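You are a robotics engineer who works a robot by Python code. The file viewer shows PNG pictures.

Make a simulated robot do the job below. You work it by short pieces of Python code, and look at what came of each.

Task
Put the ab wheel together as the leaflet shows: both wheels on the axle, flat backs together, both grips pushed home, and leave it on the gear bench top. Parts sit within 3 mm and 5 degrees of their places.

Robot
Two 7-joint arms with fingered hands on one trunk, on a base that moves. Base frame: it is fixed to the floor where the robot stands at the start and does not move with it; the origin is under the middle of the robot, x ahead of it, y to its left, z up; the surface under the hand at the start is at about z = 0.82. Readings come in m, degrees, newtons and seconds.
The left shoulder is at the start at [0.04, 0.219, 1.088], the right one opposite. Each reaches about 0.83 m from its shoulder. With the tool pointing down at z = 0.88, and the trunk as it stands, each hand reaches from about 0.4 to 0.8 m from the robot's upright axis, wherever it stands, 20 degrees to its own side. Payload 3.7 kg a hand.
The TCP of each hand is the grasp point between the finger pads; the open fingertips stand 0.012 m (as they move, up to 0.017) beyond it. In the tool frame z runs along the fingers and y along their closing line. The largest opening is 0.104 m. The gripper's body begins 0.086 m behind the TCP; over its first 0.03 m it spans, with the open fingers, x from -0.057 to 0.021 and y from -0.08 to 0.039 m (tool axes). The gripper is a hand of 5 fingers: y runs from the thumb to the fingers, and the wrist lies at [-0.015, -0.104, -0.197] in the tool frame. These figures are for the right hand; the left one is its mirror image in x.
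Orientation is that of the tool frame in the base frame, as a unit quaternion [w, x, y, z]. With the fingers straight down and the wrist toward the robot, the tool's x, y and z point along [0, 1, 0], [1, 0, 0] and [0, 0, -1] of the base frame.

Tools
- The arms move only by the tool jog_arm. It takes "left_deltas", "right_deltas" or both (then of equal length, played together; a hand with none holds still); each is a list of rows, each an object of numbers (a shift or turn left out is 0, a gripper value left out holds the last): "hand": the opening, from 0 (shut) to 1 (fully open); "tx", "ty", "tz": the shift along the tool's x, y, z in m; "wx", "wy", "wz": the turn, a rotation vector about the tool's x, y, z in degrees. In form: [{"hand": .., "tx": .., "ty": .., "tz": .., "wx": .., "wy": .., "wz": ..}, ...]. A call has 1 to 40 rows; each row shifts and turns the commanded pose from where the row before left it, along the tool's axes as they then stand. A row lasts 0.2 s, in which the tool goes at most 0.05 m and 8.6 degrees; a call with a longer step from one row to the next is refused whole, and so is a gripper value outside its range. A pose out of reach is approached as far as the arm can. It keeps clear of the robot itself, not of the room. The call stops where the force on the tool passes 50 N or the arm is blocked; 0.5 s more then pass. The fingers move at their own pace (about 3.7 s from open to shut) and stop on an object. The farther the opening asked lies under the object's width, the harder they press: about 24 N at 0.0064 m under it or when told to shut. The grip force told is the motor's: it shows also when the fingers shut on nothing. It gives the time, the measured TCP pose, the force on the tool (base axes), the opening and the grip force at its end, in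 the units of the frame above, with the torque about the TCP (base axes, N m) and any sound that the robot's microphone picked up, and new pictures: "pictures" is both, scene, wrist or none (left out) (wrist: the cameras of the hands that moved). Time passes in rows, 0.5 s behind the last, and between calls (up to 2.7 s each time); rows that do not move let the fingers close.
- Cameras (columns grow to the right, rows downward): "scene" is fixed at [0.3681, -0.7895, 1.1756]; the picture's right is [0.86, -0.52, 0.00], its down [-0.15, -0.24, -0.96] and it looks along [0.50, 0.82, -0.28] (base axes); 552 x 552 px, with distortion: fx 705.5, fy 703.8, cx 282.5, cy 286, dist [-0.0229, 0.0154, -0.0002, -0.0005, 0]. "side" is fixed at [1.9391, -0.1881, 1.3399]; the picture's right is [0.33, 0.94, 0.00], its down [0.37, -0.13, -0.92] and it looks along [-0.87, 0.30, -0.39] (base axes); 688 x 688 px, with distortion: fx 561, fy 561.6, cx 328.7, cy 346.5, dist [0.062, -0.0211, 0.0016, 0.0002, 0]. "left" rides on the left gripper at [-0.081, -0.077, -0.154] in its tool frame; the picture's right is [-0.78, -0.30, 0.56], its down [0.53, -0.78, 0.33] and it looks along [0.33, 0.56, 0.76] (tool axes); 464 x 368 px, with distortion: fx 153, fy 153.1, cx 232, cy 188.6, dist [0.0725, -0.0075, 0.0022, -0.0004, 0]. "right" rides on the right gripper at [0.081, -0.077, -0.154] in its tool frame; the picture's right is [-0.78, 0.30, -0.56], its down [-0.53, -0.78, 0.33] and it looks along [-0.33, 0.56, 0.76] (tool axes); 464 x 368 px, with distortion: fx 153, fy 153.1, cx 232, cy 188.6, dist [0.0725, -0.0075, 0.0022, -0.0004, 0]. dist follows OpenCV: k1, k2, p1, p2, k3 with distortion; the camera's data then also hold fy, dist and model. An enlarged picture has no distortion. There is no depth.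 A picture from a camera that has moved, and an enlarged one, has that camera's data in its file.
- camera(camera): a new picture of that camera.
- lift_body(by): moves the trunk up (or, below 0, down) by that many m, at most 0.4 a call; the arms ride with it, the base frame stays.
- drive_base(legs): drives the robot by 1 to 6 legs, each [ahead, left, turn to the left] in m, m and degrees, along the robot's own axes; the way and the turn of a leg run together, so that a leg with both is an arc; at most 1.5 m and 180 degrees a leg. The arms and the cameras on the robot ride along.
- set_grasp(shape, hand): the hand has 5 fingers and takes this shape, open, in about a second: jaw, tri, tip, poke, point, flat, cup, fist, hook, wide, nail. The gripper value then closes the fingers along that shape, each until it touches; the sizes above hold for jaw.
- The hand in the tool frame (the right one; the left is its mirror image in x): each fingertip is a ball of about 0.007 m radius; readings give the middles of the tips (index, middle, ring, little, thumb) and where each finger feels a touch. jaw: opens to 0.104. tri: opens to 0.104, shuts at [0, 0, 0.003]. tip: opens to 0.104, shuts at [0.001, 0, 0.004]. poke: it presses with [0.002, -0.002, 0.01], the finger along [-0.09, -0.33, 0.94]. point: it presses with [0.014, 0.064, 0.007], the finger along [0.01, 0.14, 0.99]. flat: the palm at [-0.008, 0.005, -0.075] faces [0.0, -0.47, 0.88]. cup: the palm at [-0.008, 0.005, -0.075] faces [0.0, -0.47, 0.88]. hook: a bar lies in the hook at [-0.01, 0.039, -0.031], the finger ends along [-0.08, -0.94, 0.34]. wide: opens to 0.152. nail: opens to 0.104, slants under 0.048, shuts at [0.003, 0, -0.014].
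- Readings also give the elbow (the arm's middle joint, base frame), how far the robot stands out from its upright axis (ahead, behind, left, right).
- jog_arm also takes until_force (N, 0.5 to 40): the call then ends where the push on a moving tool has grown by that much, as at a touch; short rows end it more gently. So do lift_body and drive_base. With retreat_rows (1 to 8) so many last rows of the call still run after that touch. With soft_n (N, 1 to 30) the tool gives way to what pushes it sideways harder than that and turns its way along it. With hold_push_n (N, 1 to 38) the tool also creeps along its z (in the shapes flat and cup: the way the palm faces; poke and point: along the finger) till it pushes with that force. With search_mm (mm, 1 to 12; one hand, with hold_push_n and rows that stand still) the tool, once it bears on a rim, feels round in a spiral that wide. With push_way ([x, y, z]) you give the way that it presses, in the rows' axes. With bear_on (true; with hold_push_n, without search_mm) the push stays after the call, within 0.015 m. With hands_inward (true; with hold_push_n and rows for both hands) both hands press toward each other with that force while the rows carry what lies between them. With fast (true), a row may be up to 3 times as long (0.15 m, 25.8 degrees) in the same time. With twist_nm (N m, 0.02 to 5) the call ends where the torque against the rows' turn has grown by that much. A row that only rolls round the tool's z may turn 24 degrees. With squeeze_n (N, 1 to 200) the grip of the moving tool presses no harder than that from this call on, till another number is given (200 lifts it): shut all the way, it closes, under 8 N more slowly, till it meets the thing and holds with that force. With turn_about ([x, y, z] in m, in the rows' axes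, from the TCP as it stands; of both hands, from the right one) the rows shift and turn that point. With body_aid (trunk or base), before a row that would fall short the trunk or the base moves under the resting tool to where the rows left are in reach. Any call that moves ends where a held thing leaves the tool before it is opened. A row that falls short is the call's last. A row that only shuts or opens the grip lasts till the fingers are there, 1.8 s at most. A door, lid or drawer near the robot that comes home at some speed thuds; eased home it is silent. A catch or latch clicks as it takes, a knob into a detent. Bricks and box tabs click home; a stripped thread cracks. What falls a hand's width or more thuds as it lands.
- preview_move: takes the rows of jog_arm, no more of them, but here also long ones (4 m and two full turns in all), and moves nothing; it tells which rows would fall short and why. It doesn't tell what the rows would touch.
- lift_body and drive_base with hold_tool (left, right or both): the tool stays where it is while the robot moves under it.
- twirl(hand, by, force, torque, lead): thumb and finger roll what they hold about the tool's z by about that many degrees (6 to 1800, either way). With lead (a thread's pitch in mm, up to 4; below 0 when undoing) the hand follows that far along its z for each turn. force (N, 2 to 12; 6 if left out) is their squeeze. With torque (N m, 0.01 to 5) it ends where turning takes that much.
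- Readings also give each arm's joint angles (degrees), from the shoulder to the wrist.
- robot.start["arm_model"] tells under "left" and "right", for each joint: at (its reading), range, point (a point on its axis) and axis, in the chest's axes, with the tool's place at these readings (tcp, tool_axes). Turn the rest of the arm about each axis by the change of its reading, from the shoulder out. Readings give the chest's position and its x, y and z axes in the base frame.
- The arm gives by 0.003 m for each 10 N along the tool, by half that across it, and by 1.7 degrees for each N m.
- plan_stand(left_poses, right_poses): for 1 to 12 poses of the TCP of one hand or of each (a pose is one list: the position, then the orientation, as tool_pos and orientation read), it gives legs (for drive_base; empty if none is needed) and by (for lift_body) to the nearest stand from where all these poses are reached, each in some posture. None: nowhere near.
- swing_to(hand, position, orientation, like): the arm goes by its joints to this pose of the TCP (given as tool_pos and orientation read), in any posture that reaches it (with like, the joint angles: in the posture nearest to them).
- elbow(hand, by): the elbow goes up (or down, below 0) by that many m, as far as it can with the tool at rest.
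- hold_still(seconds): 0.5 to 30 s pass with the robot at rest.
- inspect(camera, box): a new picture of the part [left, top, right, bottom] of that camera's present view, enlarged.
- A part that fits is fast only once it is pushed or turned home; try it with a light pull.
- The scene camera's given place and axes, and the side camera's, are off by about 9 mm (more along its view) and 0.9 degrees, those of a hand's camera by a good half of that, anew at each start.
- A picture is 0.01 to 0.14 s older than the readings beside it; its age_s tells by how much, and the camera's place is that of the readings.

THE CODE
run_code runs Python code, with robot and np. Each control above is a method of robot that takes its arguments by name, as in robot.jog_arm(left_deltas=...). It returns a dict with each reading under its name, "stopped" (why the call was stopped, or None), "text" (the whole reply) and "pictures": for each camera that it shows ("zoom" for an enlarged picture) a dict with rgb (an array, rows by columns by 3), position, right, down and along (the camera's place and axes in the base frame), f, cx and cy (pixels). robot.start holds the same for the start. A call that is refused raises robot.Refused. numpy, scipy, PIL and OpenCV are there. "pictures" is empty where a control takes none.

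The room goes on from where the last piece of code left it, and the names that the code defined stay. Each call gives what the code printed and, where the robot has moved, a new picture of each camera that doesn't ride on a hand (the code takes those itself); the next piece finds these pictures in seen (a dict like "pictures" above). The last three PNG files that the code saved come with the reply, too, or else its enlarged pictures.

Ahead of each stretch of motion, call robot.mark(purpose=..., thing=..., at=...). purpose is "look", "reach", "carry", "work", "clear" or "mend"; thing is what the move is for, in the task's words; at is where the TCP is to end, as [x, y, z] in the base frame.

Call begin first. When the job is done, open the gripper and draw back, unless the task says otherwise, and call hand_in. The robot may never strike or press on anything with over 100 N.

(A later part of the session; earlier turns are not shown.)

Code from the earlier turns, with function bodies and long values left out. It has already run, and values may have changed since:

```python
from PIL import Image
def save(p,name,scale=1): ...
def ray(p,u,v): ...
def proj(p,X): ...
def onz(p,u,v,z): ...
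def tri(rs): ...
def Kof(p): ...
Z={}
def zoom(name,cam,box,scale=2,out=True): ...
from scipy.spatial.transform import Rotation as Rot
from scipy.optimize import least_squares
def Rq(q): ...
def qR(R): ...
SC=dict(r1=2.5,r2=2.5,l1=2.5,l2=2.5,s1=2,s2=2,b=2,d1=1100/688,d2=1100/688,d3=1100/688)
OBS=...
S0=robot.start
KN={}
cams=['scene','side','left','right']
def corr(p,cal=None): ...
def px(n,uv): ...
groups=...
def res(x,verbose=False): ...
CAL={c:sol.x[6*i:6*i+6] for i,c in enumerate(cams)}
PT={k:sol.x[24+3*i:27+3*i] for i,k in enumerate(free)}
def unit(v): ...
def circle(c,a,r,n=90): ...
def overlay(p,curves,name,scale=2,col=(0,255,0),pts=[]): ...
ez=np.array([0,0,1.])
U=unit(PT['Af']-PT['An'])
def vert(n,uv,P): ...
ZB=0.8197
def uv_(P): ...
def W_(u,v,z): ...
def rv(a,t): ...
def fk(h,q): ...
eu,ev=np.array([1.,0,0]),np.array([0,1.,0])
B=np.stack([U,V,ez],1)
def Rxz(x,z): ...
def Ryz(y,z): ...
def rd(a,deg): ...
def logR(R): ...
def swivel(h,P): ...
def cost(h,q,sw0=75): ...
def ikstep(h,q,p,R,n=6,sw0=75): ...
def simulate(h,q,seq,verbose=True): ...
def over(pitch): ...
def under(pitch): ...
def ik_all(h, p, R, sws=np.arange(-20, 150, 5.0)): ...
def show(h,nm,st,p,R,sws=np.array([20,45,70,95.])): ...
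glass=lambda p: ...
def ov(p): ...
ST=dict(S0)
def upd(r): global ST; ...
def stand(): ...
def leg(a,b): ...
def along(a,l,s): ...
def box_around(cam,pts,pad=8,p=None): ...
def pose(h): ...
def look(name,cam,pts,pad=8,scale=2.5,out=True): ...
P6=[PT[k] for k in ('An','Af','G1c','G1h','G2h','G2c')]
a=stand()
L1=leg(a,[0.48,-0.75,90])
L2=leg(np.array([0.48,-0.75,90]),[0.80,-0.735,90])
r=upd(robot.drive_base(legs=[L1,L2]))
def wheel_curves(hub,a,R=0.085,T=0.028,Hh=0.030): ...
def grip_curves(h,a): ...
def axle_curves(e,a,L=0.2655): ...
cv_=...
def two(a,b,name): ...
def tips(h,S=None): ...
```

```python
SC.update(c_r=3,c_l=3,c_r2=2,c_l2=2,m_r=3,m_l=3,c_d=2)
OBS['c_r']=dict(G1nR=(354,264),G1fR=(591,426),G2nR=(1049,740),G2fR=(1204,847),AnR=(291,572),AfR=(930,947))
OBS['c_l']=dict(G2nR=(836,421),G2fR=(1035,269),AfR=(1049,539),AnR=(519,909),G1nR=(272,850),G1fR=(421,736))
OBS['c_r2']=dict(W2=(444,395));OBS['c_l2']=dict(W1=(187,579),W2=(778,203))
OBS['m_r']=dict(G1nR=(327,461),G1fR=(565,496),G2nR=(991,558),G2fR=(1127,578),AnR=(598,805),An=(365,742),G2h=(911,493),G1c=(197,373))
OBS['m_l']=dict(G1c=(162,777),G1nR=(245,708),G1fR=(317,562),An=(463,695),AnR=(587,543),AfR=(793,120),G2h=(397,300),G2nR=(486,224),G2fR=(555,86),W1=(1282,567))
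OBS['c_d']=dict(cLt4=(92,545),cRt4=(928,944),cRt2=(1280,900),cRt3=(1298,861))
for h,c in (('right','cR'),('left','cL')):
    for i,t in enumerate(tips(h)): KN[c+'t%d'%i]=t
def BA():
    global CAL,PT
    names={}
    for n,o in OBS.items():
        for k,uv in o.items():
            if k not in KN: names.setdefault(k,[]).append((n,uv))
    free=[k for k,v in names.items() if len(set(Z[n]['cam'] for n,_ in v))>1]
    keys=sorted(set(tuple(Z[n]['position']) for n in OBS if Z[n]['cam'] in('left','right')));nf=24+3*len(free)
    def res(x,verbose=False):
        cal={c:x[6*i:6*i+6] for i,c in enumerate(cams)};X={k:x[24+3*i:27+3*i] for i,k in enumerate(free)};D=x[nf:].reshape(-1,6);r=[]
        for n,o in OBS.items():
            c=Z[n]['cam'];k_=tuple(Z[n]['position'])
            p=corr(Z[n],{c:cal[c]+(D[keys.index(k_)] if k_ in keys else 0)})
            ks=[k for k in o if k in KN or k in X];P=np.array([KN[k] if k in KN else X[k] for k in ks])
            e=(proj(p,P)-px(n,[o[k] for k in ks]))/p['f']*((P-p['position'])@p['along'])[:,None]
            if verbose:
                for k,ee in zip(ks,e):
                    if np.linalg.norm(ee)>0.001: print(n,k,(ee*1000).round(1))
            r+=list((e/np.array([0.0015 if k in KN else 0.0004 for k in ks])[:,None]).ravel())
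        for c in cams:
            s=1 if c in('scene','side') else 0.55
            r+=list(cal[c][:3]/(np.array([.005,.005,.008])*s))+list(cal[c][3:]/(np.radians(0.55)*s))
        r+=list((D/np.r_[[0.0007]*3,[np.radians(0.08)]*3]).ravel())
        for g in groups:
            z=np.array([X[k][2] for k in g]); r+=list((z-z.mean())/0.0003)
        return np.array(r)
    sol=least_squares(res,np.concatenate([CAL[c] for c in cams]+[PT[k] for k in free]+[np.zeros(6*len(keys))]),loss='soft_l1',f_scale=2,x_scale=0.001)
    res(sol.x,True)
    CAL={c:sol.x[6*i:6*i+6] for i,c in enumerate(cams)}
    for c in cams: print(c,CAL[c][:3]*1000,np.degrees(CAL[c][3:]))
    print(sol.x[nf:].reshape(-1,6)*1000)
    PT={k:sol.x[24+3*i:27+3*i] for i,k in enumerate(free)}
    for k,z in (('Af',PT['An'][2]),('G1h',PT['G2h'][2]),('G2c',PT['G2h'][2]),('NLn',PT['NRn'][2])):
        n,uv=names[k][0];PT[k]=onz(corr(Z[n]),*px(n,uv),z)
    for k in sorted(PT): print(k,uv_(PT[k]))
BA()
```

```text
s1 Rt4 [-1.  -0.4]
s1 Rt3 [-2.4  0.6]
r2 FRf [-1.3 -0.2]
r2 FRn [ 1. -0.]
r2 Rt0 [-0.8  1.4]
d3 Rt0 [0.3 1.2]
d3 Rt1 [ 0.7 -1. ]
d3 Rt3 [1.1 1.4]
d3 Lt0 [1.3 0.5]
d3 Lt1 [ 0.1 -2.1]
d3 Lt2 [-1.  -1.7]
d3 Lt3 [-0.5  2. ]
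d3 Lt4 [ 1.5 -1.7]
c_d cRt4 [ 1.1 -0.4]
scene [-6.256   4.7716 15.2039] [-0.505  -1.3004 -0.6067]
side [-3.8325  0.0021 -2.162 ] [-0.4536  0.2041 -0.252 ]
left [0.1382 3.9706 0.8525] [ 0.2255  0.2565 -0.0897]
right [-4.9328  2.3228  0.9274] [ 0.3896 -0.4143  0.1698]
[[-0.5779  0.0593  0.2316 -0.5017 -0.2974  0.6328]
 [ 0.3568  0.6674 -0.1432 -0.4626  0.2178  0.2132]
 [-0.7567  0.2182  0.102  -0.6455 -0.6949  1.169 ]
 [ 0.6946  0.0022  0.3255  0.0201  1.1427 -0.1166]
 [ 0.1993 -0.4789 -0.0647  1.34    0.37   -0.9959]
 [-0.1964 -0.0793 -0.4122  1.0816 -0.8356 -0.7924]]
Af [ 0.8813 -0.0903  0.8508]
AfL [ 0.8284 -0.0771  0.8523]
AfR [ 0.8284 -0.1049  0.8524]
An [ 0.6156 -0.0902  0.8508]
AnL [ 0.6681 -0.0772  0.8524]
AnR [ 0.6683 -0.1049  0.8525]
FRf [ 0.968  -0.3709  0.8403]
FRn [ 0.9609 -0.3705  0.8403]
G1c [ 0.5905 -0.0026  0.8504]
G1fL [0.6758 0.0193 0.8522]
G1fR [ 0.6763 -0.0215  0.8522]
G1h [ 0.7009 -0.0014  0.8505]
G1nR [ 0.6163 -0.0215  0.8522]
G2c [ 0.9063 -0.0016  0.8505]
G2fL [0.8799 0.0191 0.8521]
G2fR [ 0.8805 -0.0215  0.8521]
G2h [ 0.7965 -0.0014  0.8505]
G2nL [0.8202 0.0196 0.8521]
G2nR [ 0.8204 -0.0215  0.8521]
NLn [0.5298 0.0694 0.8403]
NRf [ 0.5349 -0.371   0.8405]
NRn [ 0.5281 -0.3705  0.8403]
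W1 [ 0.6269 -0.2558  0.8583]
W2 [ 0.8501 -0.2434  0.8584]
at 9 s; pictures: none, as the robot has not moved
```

```python
Q={k:uv_(v) for k,v in PT.items()}
CAMT={'right':np.array([0.0812,-0.0770,-0.1545]),'left':np.array([-0.0812,-0.0770,-0.1545])}
def orth(A): u_,_,vt=np.linalg.svd(A);return u_@vt
_al=unit([-0.3340,0.5553,0.7616]);_ri=unit([-0.7766,0.2956,-0.5564])
CAMR={'right':orth(np.stack([_ri,np.cross(_al,_ri),_al],1))};CAMR['left']=np.diag([-1,1,1.])@CAMR['right']@np.diag([-1,1,1.])
def bp(h):
    # tool pose in the bench frame, mean of the reading and the camera's data
    p=robot.camera(camera=h)['pictures'][h]
    Rc=orth(np.stack([p['right'],p['down'],p['along']],1))@CAMR[h].T;pc=p['position']-Rc@CAMT[h]
    pr,Rr=pose(h)
    if np.linalg.norm(pr-pc)>0.005: print('pose mismatch',pr,pc);pr,Rr=pc,Rc
    return B.T@(0.7*pc+0.3*pr),B.T@orth(0.7*Rc+0.3*Rr)
def chest(): return B.T@np.array(ST['chest position']),B.T@np.array(ST['chest axes']).T
def armpts(h,q):
    c,C=chest();p,R,P,A=fk(h,q);return c+C@p,C@R,c+P@C.T
def iksol(h,p,R,sw):
    c,C=chest();r=ik_all(h,C.T@(np.array(p)-c),C.T@R,np.array([float(sw)]));return None if r is None else r[0][0,0]
from scipy.interpolate import PchipInterpolator
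from scipy.spatial.transform import RotationSpline
def sample(start,wps):
    # wps: (row number, p, R)
    t=[0]+[w[0] for w in wps];P=np.array([start[0]]+[w[1] for w in wps],float);Rs=[start[1]]+[w[2] for w in wps]
    rvs=np.array([logR(start[1].T@R) for R in Rs]);k=np.arange(t[-1]+1.)
    N=t[-1]
    v=np.minimum(1,np.minimum((np.arange(N)+1)/2.5,(N-np.arange(N))/2.5));k=np.r_[0,np.cumsum(v)];k*=N/k[-1]
    return list(zip(PchipInterpolator(t,P)(k),[start[1]@Rot.from_rotvec(r).as_matrix() for r in PchipInterpolator(t,rvs)(k)]))
def torows(path,hand=None):
    rows=[]
    for (p0,R0),(p1,R1) in zip(path[:-1],path[1:]):
        t=R0.T@(p1-p0);w=np.degrees(logR(R0.T@R1))
        rows.append(dict(zip(('tx','ty','tz','wx','wy','wz'),[round(float(x),6) for x in np.r_[t,w]])))
        assert np.linalg.norm(t)<0.05 and np.linalg.norm(w)<8.6,(len(rows),t,w)
    if hand is not None: rows[0]['hand']=hand
    return rows
def mark(purpose,thing,at): robot.mark(purpose=purpose,thing=thing,at=(B@np.array(at,float)).tolist())
def brief(r,hs=('left','right')):
    upd(r);print('t',r.get('time_s'),'stopped:',r['stopped'])
    known=('time_s','left_','right_','trunk travel','robot x','stands out','chest ')
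    for ln in r['text'].split('\n'):
        if not ln.startswith(known) or 'touch' in ln or 'mean' in ln: print('  |',ln)
    for h in hs:
        p,R=bp(h);print(h,'p',p,'x',R[:,0].round(3),'z',R[:,2].round(3),'\n   F',(B.T@ST[h+'_wrist_force']).round(1),'T',(B.T@ST[h+'_ft_torque']).round(2),'w',ST[h+'_width'],'ff',ST[h+'_finger_force'],'q',ST[h+'_joint angles'],'el',(B.T@ST[h+'_elbow']).round(3))
    print('chest',chest()[0])
pG=np.array([0.8405,-0.0015,0.8497]);RG=ov(10);pre=pG-0.06*RG[:,2]
q0=np.array(ST['right_joint angles']);q1=iksol('right',pre,RG,60);print(q1)
for s in np.linspace(0,1,11):
    p,R,P=armpts('right',q0+(q1-q0)*s);T=p+np.array(ST['right_fingertips'])@R.T
    print(round(s,1),p.round(3),'tips',T.min(0).round(3),T.max(0).round(3),'cam',(p+R@CAMT['right']).round(3),'wrist',P[5].round(3))
print('brace foot',uv_(onz(corr(Z['s2']),*px('s2',(560,336)),ZB+0.003)))
```

```text
[ 78.1701   4.684  -61.233   49.6335  32.2535 -65.8885  42.2381]
0.0 [ 0.926 -0.158  0.998] tips [ 0.921 -0.216  0.994] [ 0.969 -0.098  1.017] cam [ 0.845 -0.235  1.152] wrist [ 0.941 -0.262  1.195]
0.1 [ 0.826 -0.165  1.01 ] tips [ 0.821 -0.223  0.988] [ 0.874 -0.107  1.017] cam [ 0.829 -0.216  1.194] wrist [ 0.934 -0.247  1.188]
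0.2 [ 0.747 -0.173  1.059] tips [ 0.741 -0.227  1.012] [ 0.784 -0.118  1.081] cam [ 0.839 -0.185  1.226] wrist [ 0.926 -0.232  1.18 ]
0.3 [ 0.705 -0.164  1.131] tips [ 0.691 -0.208  1.06 ] [ 0.715 -0.117  1.168] cam [ 0.866 -0.143  1.231] wrist [ 0.918 -0.218  1.171]
0.4 [ 0.702 -0.128  1.197] tips [ 0.666 -0.157  1.129] [ 0.728 -0.096  1.242] cam [ 0.892 -0.104  1.2  ] wrist [ 0.91  -0.204  1.161]
0.5 [ 0.732 -0.071  1.234] tips [ 0.675 -0.105  1.195] [ 0.776 -0.053  1.27 ] cam [ 0.901 -0.084  1.145] wrist [ 0.901 -0.192  1.151]
0.6 [ 0.778 -0.009  1.224] tips [ 0.714 -0.046  1.208] [0.834 0.002 1.239] cam [ 0.885 -0.086  1.086] wrist [ 0.893 -0.181  1.139]
0.7 [0.821 0.039 1.168] tips [0.765 0.022 1.157] [0.878 0.053 1.218] cam [ 0.851 -0.105  1.047] wrist [ 0.884 -0.171  1.127]
0.8 [0.848 0.058 1.083] tips [0.803 0.033 1.054] [0.892 0.09  1.152] cam [ 0.81  -0.123  1.035] wrist [ 0.875 -0.162  1.114]
0.9 [0.854 0.04  0.99 ] tips [ 0.828 -0.006  0.96 ] [0.877 0.092 1.048] cam [ 0.778 -0.127  1.042] wrist [ 0.866 -0.155  1.1  ]
1.0 [ 0.841 -0.011  0.909] tips [ 0.836 -0.069  0.898] [0.885 0.048 0.938] cam [ 0.76  -0.114  1.048] wrist [ 0.857 -0.148  1.086]
brace foot [ 1.0796 -0.0977  0.8227]
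at 9 s; pictures: none, as the robot has not moved
```

```python
sC=(0.795,-0.735,90,1.087);sw=np.array([45,70,95.])
show('right','axle',sC,[0.742,-0.09,0.85],ov(5),sw)
show('right','join',sC,[0.742,-0.12,0.93],ov(5),sw)
show('left','join',sC,[0.675,-0.12,0.93],ov(50),sw)
show('left','stab',sC,[0.627,-0.256,1.06],rd(ev,90)@ov(70),sw)
show('left','up',sC,[0.50,-0.18,0.913],ov(48),sw)
show('left','in',sC,[0.626,-0.18,0.913],ov(48),sw)
hubR=rd(ev,27)@ov(0);print(hubR)
show('right','hub',sC,[0.85,-0.243,0.858],hubR,sw)
for roll in (70,90):
    Rr=rd(eu,-roll)@rd(ev,90)@hubR
    show('right','hubpre %d'%roll,sC,[0.88,-0.18,0.92],Rr,sw)
    show('right','brace %d'%roll,sC,[0.715,-0.18,0.913],Rr,sw)
show('right','G2',sC,[0.84,0,0.85],ov(10),sw)
show('right','gin',sC,[0.775,-0.18,0.915],ov(12),sw)
```

```text
right axle wrist [ 0.76 -0.21  1.04]
    sw 45.0 [ 66  -6 -53  58  16 -78  49] m 17 [-164   78 -131] m -0 [ 0.97 -0.41  0.97]
    sw 70.0 [ 76  -1 -75  58  34 -73  60] m 22 [-146   73 -120] m 18 [ 0.99 -0.39  1.02]
    sw 95.0 [ 88   0 -97  58  52 -64  70] m 23 [-128   64 -110] m 23 [ 0.99 -0.38  1.07]
right join wrist [ 0.76 -0.24  1.12]
    sw 45.0 [ 70  -5 -50  69  19 -91  48] m 18 [-161   91 -132] m 3 [ 0.97 -0.4   0.99]
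    sw 70.0 [ 82   2 -71  69  38 -84  61] m 25 [-142   84 -119] m 22 [ 1.01 -0.38  1.05]
    sw 95.0 [ 95   4 -93  69  57 -74  71] m 27 [-123   74 -109] m 27 [ 1.02 -0.38  1.12]
left join wrist [ 0.66 -0.34  0.98]
    sw 45.0 [ 38  26 -44 109 -22 -60  59] m 35 [ 158   60 -121] m 6 [ 0.45 -0.51  0.87]
    sw 70.0 [ 57  37 -70 109 -18 -67  81] m 35 [162  67 -99] m 2 [ 0.4  -0.47  0.95]
    sw 95.0 [  82   39 -101  109  -13  -73  103] m 35 [167  73 -77] m -3 [ 0.39 -0.44  1.05]
left stab wrist [ 0.6  -0.48  1.08]
    sw 45.0 [ 32  38 -28 145   6 -68 -47] m -1 [-174   68  133] m -10 [ 0.39 -0.55  0.88]
    sw 70.0 [ 54  55 -54 145   1 -67 -21] m -1 [-179   67  159] m -15 [ 0.32 -0.53  0.98]
    sw 95.0 [  97   61 -101  145   -5  -67    6] m -1 [ 175   67 -174] m -11 [ 0.31 -0.53  1.1 ]
left up wrist [ 0.48 -0.4   0.97]
    sw 45.0 [  9  41  -8 121   2 -41  40] m 23 [-178   41 -140] m -14 [ 0.37 -0.64  0.85]
    sw 70.0 [ 19  61 -30 121 -12 -43  73] m 23 [ 168   43 -107] m -4 [ 0.3  -0.63  0.94]
    sw 95.0 [ 65  72 -86 121 -22 -50 103] m 23 [158  50 -77] m 6 [ 0.28 -0.59  1.04]
left in wrist [ 0.61 -0.4   0.97]
    sw 45.0 [ 24  34 -36 123 -19 -60  55] m 21 [ 161   60 -125] m 3 [ 0.41 -0.57  0.85]
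    sw 70.0 [ 46  48 -63 123 -19 -67  79] m 21 [ 161   67 -101] m 3 [ 0.35 -0.53  0.94]
    sw 95.0 [  78   51 -102  123  -16  -74  102] m 21 [164  74 -78] m 0 [ 0.34 -0.49  1.04]
[[-0.891  0.    -0.454]
 [ 0.     1.     0.   ]
 [ 0.454 -0.    -0.891]]
right hub wrist [ 0.95 -0.35  1.03]
    sw 45.0 [ 40  29 -39 115  37 -81  62] m 29 [-143   81 -118] m 21 [ 1.16 -0.5   0.88]
    sw 70.0 [ 60  41 -66 115  45 -66  79] m 29 [-135   66 -101] m 29 [ 1.21 -0.48  0.97]
    sw 95.0 [ 88  44 -99 115  48 -50  97] m 29 [-132   50  -83] m 29 [ 1.22 -0.46  1.07]
right hubpre 70 wrist [ 1.05 -0.31  0.98]
    sw 45.0 [ 32  36 -27 106  69 -53 140] m 32 [-111   53  -40] m 38 [ 1.19 -0.54  0.87]
    sw 70.0 [ 49  50 -56 106  76 -34 149] m 23 [-104   34  -31] m 38 [ 1.25 -0.53  0.95]
    sw 95.0 [ 80  55 -96 106  81 -14 159] m 13 [-99  14 -21] m 38 [ 1.26 -0.5   1.05]
right brace 70 wrist [ 0.88 -0.31  0.98]
    sw 45.0 [ 44  19 -50 100  43 -49 165] m 7 [-137   49  -15] m 27 [ 1.1  -0.48  0.88]
    sw 70.0 [  61   28  -74  100   42  -35 -173] m -1 [-138   35    7] m 26 [ 1.15 -0.44  0.95]
    sw 95.0 [  82   29 -101  100   27  -23 -140] m 32 [-153   23   40] m 11 [ 1.15 -0.41  1.05]
right hubpre 90 wrist [ 1.05 -0.28  1.02]
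    sw 45.0 [ 41  35 -30 101  76 -70 153] m 19 [-104   70  -27] m 43 [ 1.19 -0.51  0.9 ]
    sw 70.0 [ 58  48 -58 101  90 -50 156] m 16 [-90  50 -24] m 43 [ 1.24 -0.5   0.98]
    sw 95.0 [ 86  52 -97 101 109 -31 151] m 21 [-71  31 -29] m 43 [ 1.25 -0.49  1.07]
right brace 90 wrist [ 0.88 -0.28  1.02]
    sw 45.0 [ 50  17 -48  95  58 -63 171] m 1 [-122   63   -9] m 40 [ 1.09 -0.45  0.9 ]
    sw 70.0 [  67   26  -72   95   68  -46 -178] m -6 [-112   46    2] m 49 [ 1.14 -0.43  0.98]
    sw 95.0 [  87   28  -99   95   77  -28 -169] m 3 [-103   28   11] m 48 [ 1.14 -0.41  1.07]
right G2 wrist [ 0.86 -0.14  1.03]
    sw 45.0 [ 70  -1 -49  41  20 -59  36] m 22 [-160   59 -144] m 4 [ 0.99 -0.39  0.99]
    sw 70.0 [ 78   3 -72  41  38 -55  45] m 26 [-142   55 -135] m 22 [ 1.01 -0.39  1.03]
    sw 95.0 [ 86   4 -96  41  56 -48  53] m 27 [-124   48 -127] m 27 [ 1.01 -0.38  1.06]
right gin wrist [ 0.79 -0.32  1.09]
    sw 45.0 [ 59   5 -53  97  11 -99  54] m 16 [-169   99 -126] m -5 [ 1.02 -0.42  0.94]
    sw 70.0 [ 75  13 -73  97  29 -92  72] m 23 [-151   92 -108] m 13 [ 1.07 -0.39  1.01]
    sw 95.0 [ 94  15 -95  97  44 -81  87] m 34 [-136   81  -93] m 28 [ 1.08 -0.39  1.11]
at 9 s; pictures: none, as the robot has not moved
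```

```python
def plan(h,wps,hand=None,start=None):
    return torows(sample(start or bp(h),[(w[0],np.array(w[1],float),w[2]) for w in wps]),hand)
def go(left=None,right=None,preview=False,**kw):
    a={}
    if left is not None and right is not None:
        n=max(len(left),len(right));left=left+[{'tx':0.}]*(n-len(left));right=right+[{'tx':0.}]*(n-len(right))
    if left is not None:a['left_deltas']=left
    if right is not None:a['right_deltas']=right
    if preview:
        r=robot.preview_move(**a);print(r['text']);return r
    r=robot.jog_arm(**a,**kw);brief(r);return r
pG1=np.array([0.657,-0.0014,0.849]);RG1=ov(6)
rows=plan('left',[(7,[0.64,-0.06,0.97],ov(5)),(12,pG1-0.05*RG1[:,2],RG1)],hand=0.58)
go(left=rows,preview=True)
mark('reach','first grip',pG1)
r=go(left=rows);print(ST['left_fingertips'])
look('g1','left',[PT['G1c'],PT['G1h']]+list(tips('left')),15,out=False)
overlay(Z['g1'],grip_curves(PT['G1h'],-U),'a.png',3,pts=list(PT.values())+list(tips('left')))
```

```text
Traceback (most recent call last):
  File "code24", line 14, in <module>
    rows=plan('left',[(7,[0.64,-0.06,0.97],ov(5)),(12,pG1-0.05*RG1[:,2],RG1)],hand=0.58)
  File "code24", line 3, in plan
    return torows(sample(start or bp(h),[(w[0],np.array(w[1],float),w[2]) for w in wps]),hand)
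  File "code22", line 33, in torows
    assert np.linalg.norm(t)<0.05 and np.linalg.norm(w)<8.6,(len(rows),t,w)
           ^^^^^^^^^^^^^^^^^^^^^^^^^^^^^^^^^^^^^^^^^^^^^^^^
AssertionError: (2, array([-0.0134,  0.0467,  0.0158]), array([-0.904 , -0.0226,  0.0177]))
at 9 s; pictures: none, as the robot has not moved
```

```python
rows=plan('left',[(10,[0.64,-0.06,0.97],ov(5)),(15,pG1-0.05*RG1[:,2],RG1)],hand=0.58)
go(left=rows,preview=True)
mark('reach','first grip',pG1)
r=go(left=rows);print(ST['left_fingertips'])
look('g1','left',[PT['G1c'],PT['G1h']]+list(tips('left')),15,out=False)
overlay(Z['g1'],grip_curves(PT['G1h'],-U),'a.png',3,pts=list(PT.values())+list(tips('left')))
```

```text
every row is in reach
left fingertips at the last pose, as now bent (base frame): [[0.632, 0.206, 0.903], [0.616, 0.203, 0.902], [0.599, 0.2, 0.907], [0.585, 0.191, 0.925], [0.654, 0.092, 0.892]]
t 12.5 stopped: None
  | left joints allow a turn about the tool's z of: [40.0, -50.0]
left p [ 0.6574 -0.0069  0.9004] x [-1.    -0.004 -0.003] z [ 0.003  0.105 -0.994] 
   F [-0.4 -0.3 -0.3] T [ 0.01  0.04 -0.02] w 0.0613 ff 0.1 q [81.4, 16.7, -69.0, 51.9, 47.7, -62.8, 36.5] el [ 0.503 -0.392  1.047]
right p [ 0.9261 -0.1555  0.9975] x [-1.    -0.001 -0.001] z [ 0.001 -0.002 -1.   ] 
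   F [ 0.  -0.2 -1.1] T [ 0.   -0.04 -0.01] w 0.1039 ff 0.0 q [84.5, 30.1, -61.3, 92.1, -125.8, 94.5, -128.8] el [ 1.158 -0.413  1.068]
chest [ 0.7963 -0.7341  1.0879]
[[-0.0054, 0.0368, 0.0042], [0.0107, 0.0369, 0.0045], [0.0266, 0.0382, 0.0001], [0.0431, 0.0398, -0.013], [-0.0003, -0.0376, 0.003]]
g1 634.5 221.8 67.6 (374, 464, 3)
at 13 s; pictures: scene, side, a.png
```

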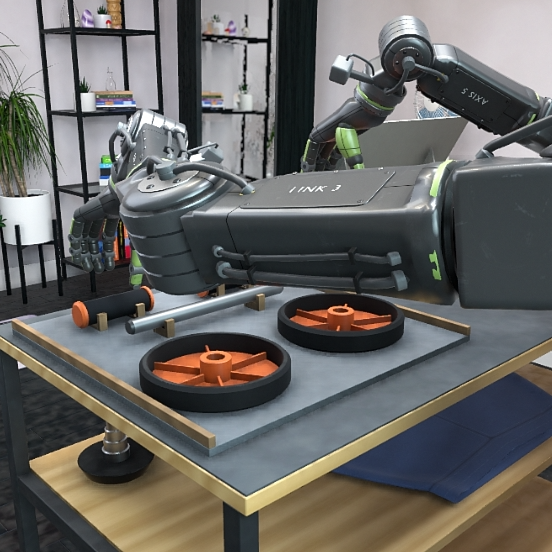

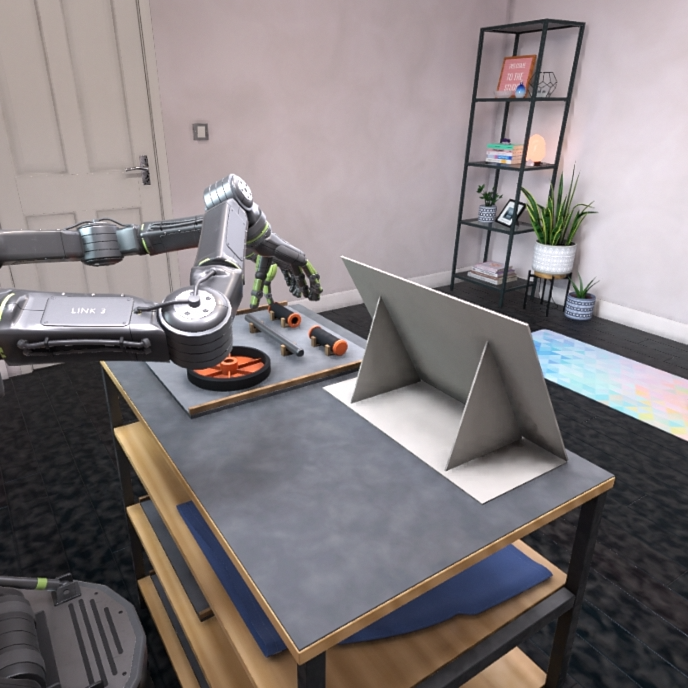

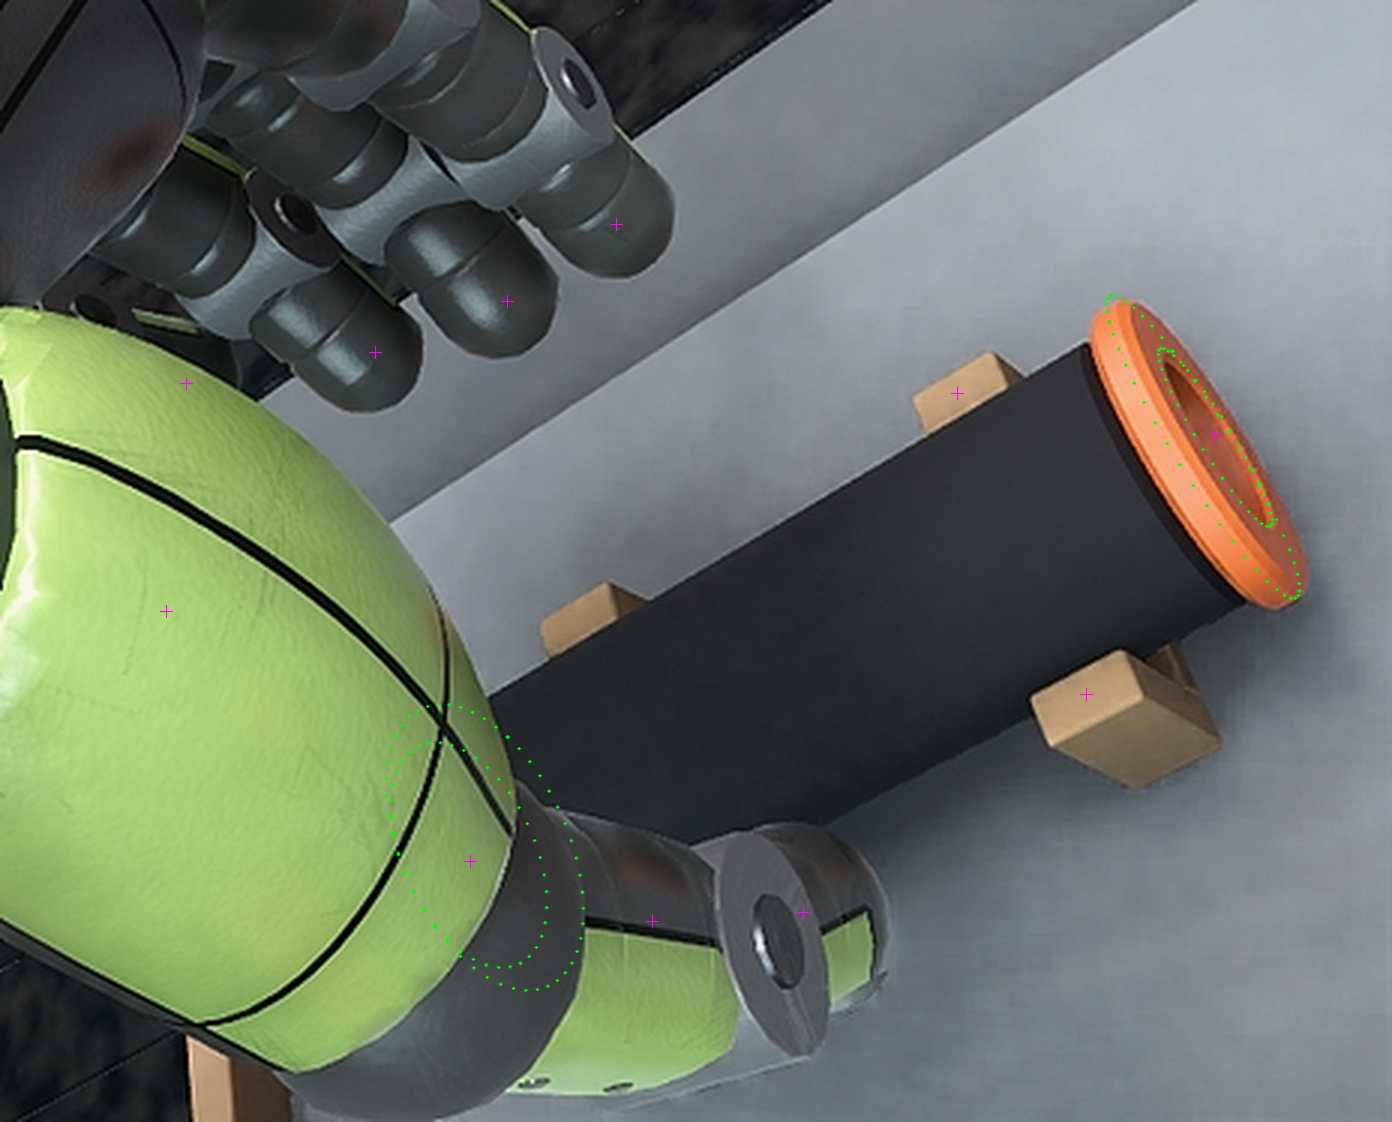

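```python
pG1=np.array([0.657,-0.0016,0.846])
rows=plan('left',[(5,pG1,RG1)],hand=0.5)+[{'tx':0.},{'hand':0.0},{'tx':0.}]
mark('reach','first grip',pG1)
r=go(left=rows);print(r['text'])
look('g1','left',[PT['G1c'],PT['G1h']]+list(tips('left')),25,out=False)
overlay(Z['g1'],grip_curves(PT['G1h'],-U),'a.png',3,pts=list(tips('left')))
look('s','scene',[PT['G1c'],PT['G1h']],30,out=False)
overlay(Z['s'],[],'b.png',2,pts=list(tips('left')))
```

```text
t 15.9 stopped: None
  | left_mean force: [-0.39, 1.26, -0.02]
  | left_touch: [[-0.0054, 0.015, 0.0029], [0.0112, 0.0138, 0.0014], [0.0277, 0.0155, -0.0016], [0.0429, 0.0142, -0.0108], [-0.0001, -0.014, 0.0021]]
  | right_mean force: [0.03, 0.11, 0.11]
  | left joints allow a turn about the tool's z of: [40.0, -40.0]
left p [ 0.6579 -0.0004  0.8455] x [-1.     0.01  -0.001] z [ 0.003  0.103 -0.995] 
   F [-1.1  4.2  0.3] T [-0.03  0.03 -0.19] w 0.022 ff 23.8 q [77.5, 15.4, -71.7, 47.7, 47.3, -55.8, 36.2] el [ 0.51  -0.393  1.025]
right p [ 0.926  -0.1552  0.9974] x [-1.    -0.001 -0.001] z [ 0.001 -0.002 -1.   ] 
   F [-0.3 -0.1  0.3] T [-0.01  0.    0.  ] w 0.1039 ff 0.1 q [84.4, 30.1, -61.3, 92.2, -125.9, 94.5, -128.8] el [ 1.158 -0.413  1.068]
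chest [ 0.7965 -0.7326  1.0869]
time_s: 15.9
left_tool_pos: [0.6392, 0.1551, 0.8462]
left_orientation: [-0.005, -0.114, 0.992, 0.051]
left_wrist_force: [-2.1, 3.8, 0.3]
left_mean force: [-0.39, 1.26, -0.02]
left_ft_torque: [-0.04, 0.02, -0.19]
left_width: 0.022
left_finger_force: 23.8
left_shape: jaw
left_fingertips: [[-0.0055, 0.0193, 0.0039], [0.0119, 0.0194, 0.0043], [0.0267, 0.0201, -0.0005], [0.0439, 0.0176, -0.0118], [-0.0003, -0.0187, 0.0019]]
left_touch: [[-0.0054, 0.015, 0.0029], [0.0112, 0.0138, 0.0014], [0.0277, 0.0155, -0.0016], [0.0429, 0.0142, -0.0108], [-0.0001, -0.014, 0.0021]]
left_joint angles: [77.5, 15.4, -71.7, 47.7, 47.3, -55.8, 36.2]
left_elbow: [0.5884, -0.2609, 1.0252]
right_tool_pos: [0.9366, 0.068, 0.9974]
right_orientation: [0.0, -0.12, 0.993, -0.001]
right_wrist_force: [-0.3, -0.2, 0.3]
right_mean force: [0.03, 0.11, 0.11]
right_ft_torque: [-0.01, 0.0, 0.0]
right_width: 0.1039
right_finger_force: 0.1
right_shape: jaw
right_fingertips: [[0.0053, 0.0578, 0.0031], [-0.0113, 0.0597, 0.0039], [-0.0281, 0.059, 0.0004], [-0.0433, 0.0561, -0.0187], [-0.0002, -0.0585, 0.0015]]
right_joint angles: [84.4, 30.1, -61.3, 92.2, -125.9, 94.5, -128.8]
right_elbow: [1.2231, -0.1277, 1.0676]
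left joints allow a turn about the tool's z of: [40.0, -40.0]
trunk travel left (down, up): [-0.326, 0.146]
robot x, y, heading: [0.9466, -0.5276, 103.9]
stands out: [0.79, 0.385, 0.36, 0.44]
chest position: [0.9471, -0.5235, 1.0869]
chest axes: [[-0.2377, 0.9713, -0.0038], [-0.9713, -0.2377, 0.0002], [-0.0008, 0.0037, 1.0]]
g1 598.4 262.1 78.9 (374, 464, 3)
s 3008.2 1005.9 188.0 (552, 552, 3)
at 16 s; pictures: scene, side, a.png, b.png
```

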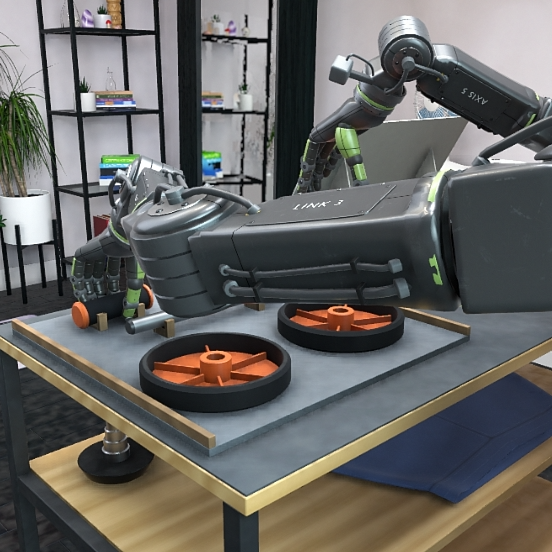

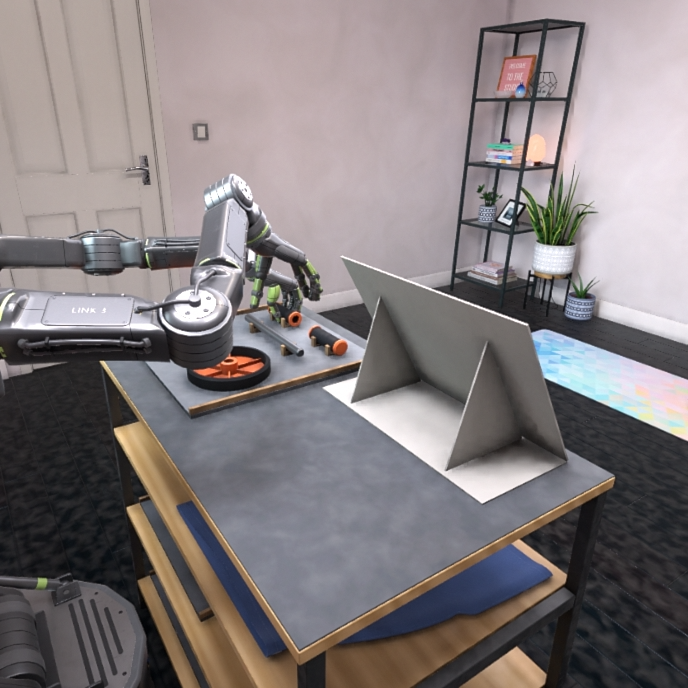

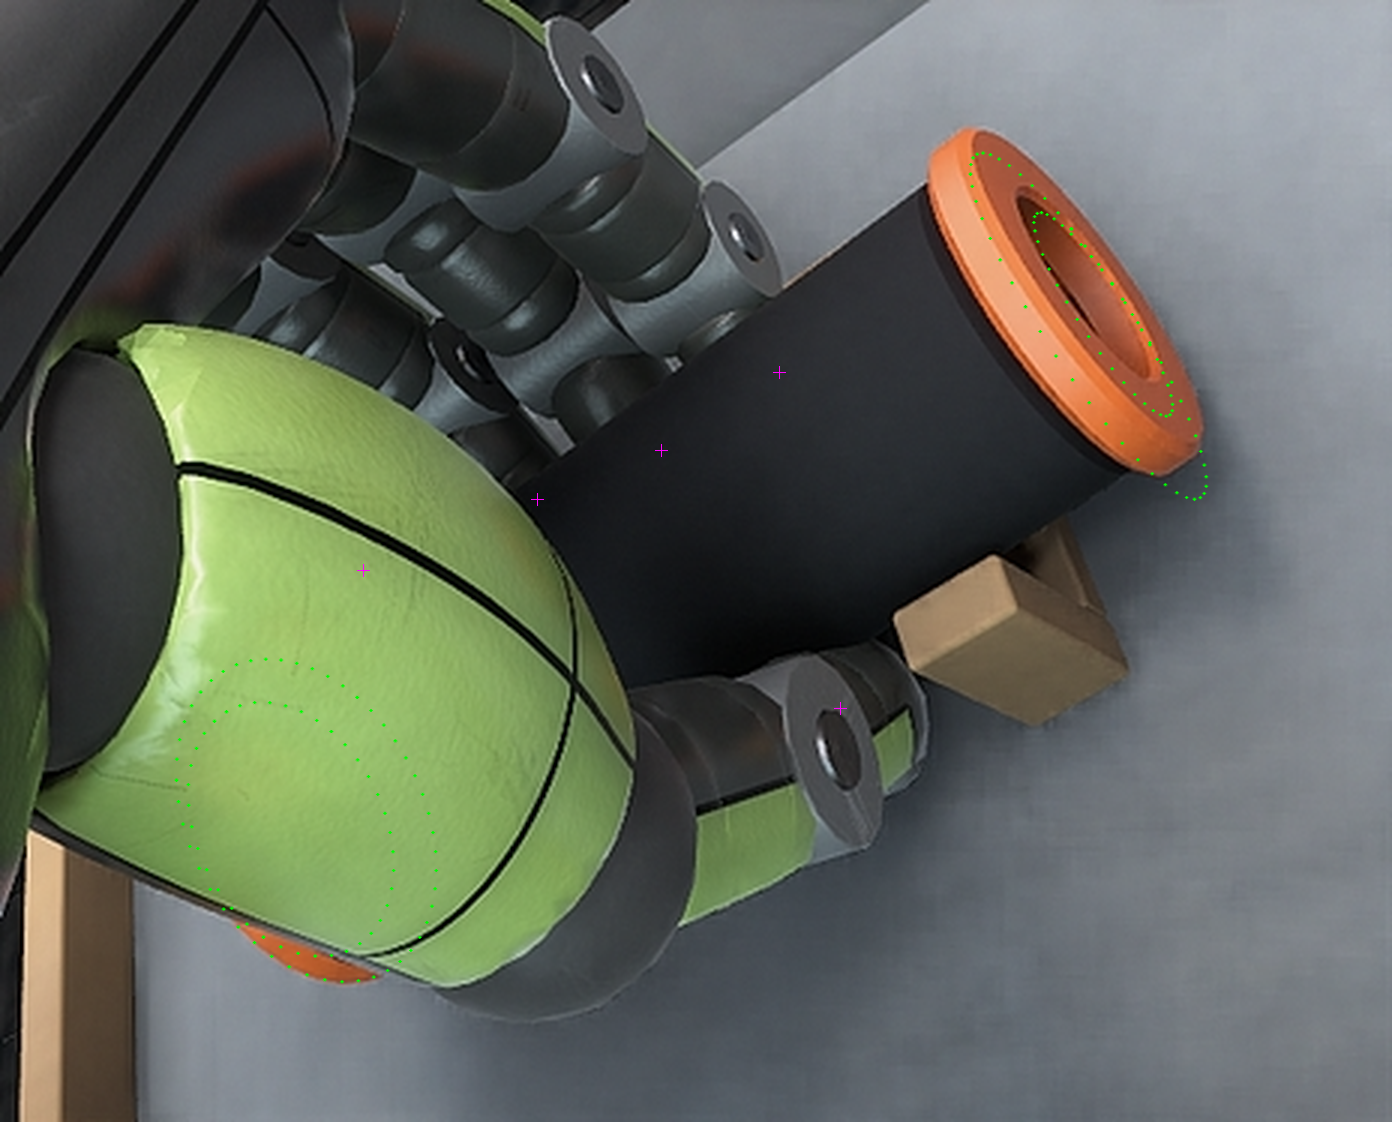

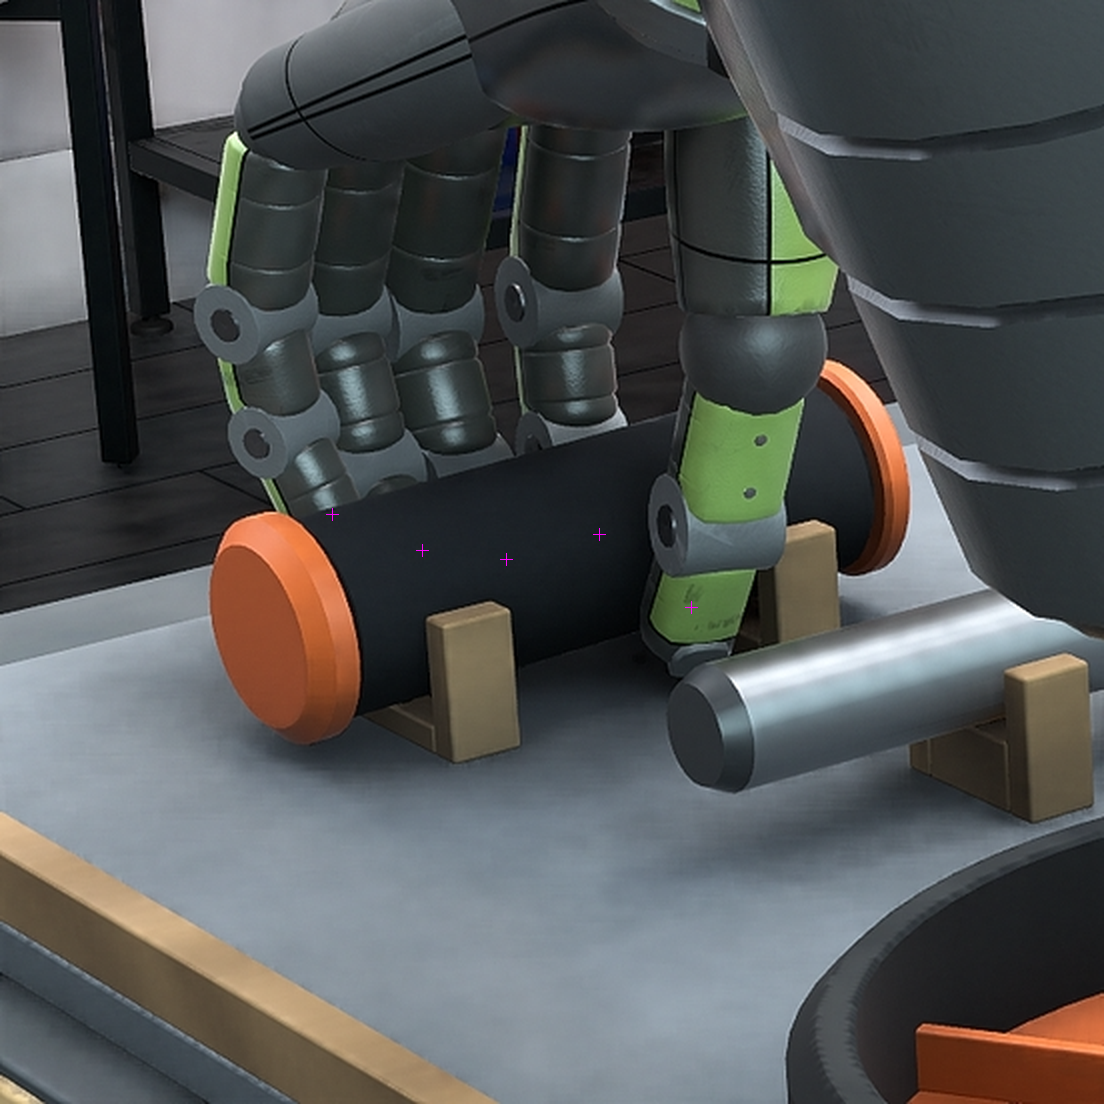

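```python
still=lambda n:[{'tx':0.} for _ in range(n)]
pA=np.array([0.742,-0.0903,0.8475]);RA=ov(4)
Lr=plan('left',[(3,[0.657,-0.003,0.88],ov(6)),(8,[0.61,-0.05,0.92],ov(27)),(14,[0.553,-0.11,0.925],ov(50))])
Rr=still(4)+plan('right',[(7,[0.77,-0.098,0.95],ov(4)),(12,pA-0.045*RA[:,2],RA)]);Rr[0]['hand']=0.45
go(Lr,Rr,preview=True)
mark('reach','axle (first grip carried beside it)',pA)
r=go(Lr,Rr);print(ST['right_fingertips'])
look('a1','right',[PT['An'],PT['Af']]+list(tips('right')),15,out=False)
overlay(Z['a1'],axle_curves(PT['An'],U),'a.png',3,pts=list(PT.values())+list(tips('right')))
p,R=bp('left');h_=B@(p+R@[-0.044,0,-0.007]);ax=B@R[:,0]
look('g1','left',[h_]+list(tips('left')),35,out=False)
overlay(Z['g1'],grip_curves(h_,ax),'b.png',3,pts=list(tips('left')))
```

```text
every row is in reach
left fingertips at the last pose, as now bent (base frame): [[0.565, 0.038, 0.937], [0.549, 0.033, 0.937], [0.535, 0.027, 0.941], [0.521, 0.013, 0.947], [0.567, 0.011, 0.909]]
right fingertips at the last pose, as now bent (base frame): [[0.724, 0.138, 0.895], [0.74, 0.143, 0.894], [0.757, 0.147, 0.898], [0.772, 0.147, 0.917], [0.757, 0.026, 0.887]]
t 20.2 stopped: None
  | left_touch: [[-0.0051, 0.0136, 0.0027], [0.011, 0.0125, 0.0018], [0.0274, 0.0141, -0.001], [0.0438, 0.0134, -0.011], [0.0013, -0.0156, 0.0023]]
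  | left joints allow a turn about the tool's z of: [320.0, -210.0]
  | right joints allow a turn about the tool's z of: [40.0, -40.0]
left p [ 0.5515 -0.1116  0.9248] x [-1.    -0.006  0.003] z [-0.007  0.764 -0.646] 
   F [-0.5 -0.5 -1.1] T [ 0.01 -0.05  0.  ] w 0.0208 ff 23.6 q [52.6, 54.7, -64.3, 109.8, -16.3, -50.5, 85.5] el [ 0.329 -0.535  0.976]
right p [ 0.7412 -0.0943  0.8948] x [-1.    -0.003 -0.002] z [ 0.002  0.067 -0.998] 
   F [-0.3  0.5  0.1] T [-0.   -0.01  0.  ] w 0.0471 ff 0.1 q [82.3, 0.4, -76.5, 61.1, -138.6, 76.5, -119.4] el [ 0.997 -0.384  1.051]
chest [ 0.7932 -0.7343  1.0879]
[[0.0059, 0.0309, 0.0041], [-0.0121, 0.0308, 0.0046], [-0.027, 0.0314, -0.0003], [-0.0422, 0.0332, -0.0109], [0.0005, -0.0303, 0.0024]]
a1 397.5 290.0 118.5 (374, 464, 3)
g1 542.1 247.1 108.3 (374, 464, 3)
at 20 s; pictures: scene, side, a.png, b.png
```

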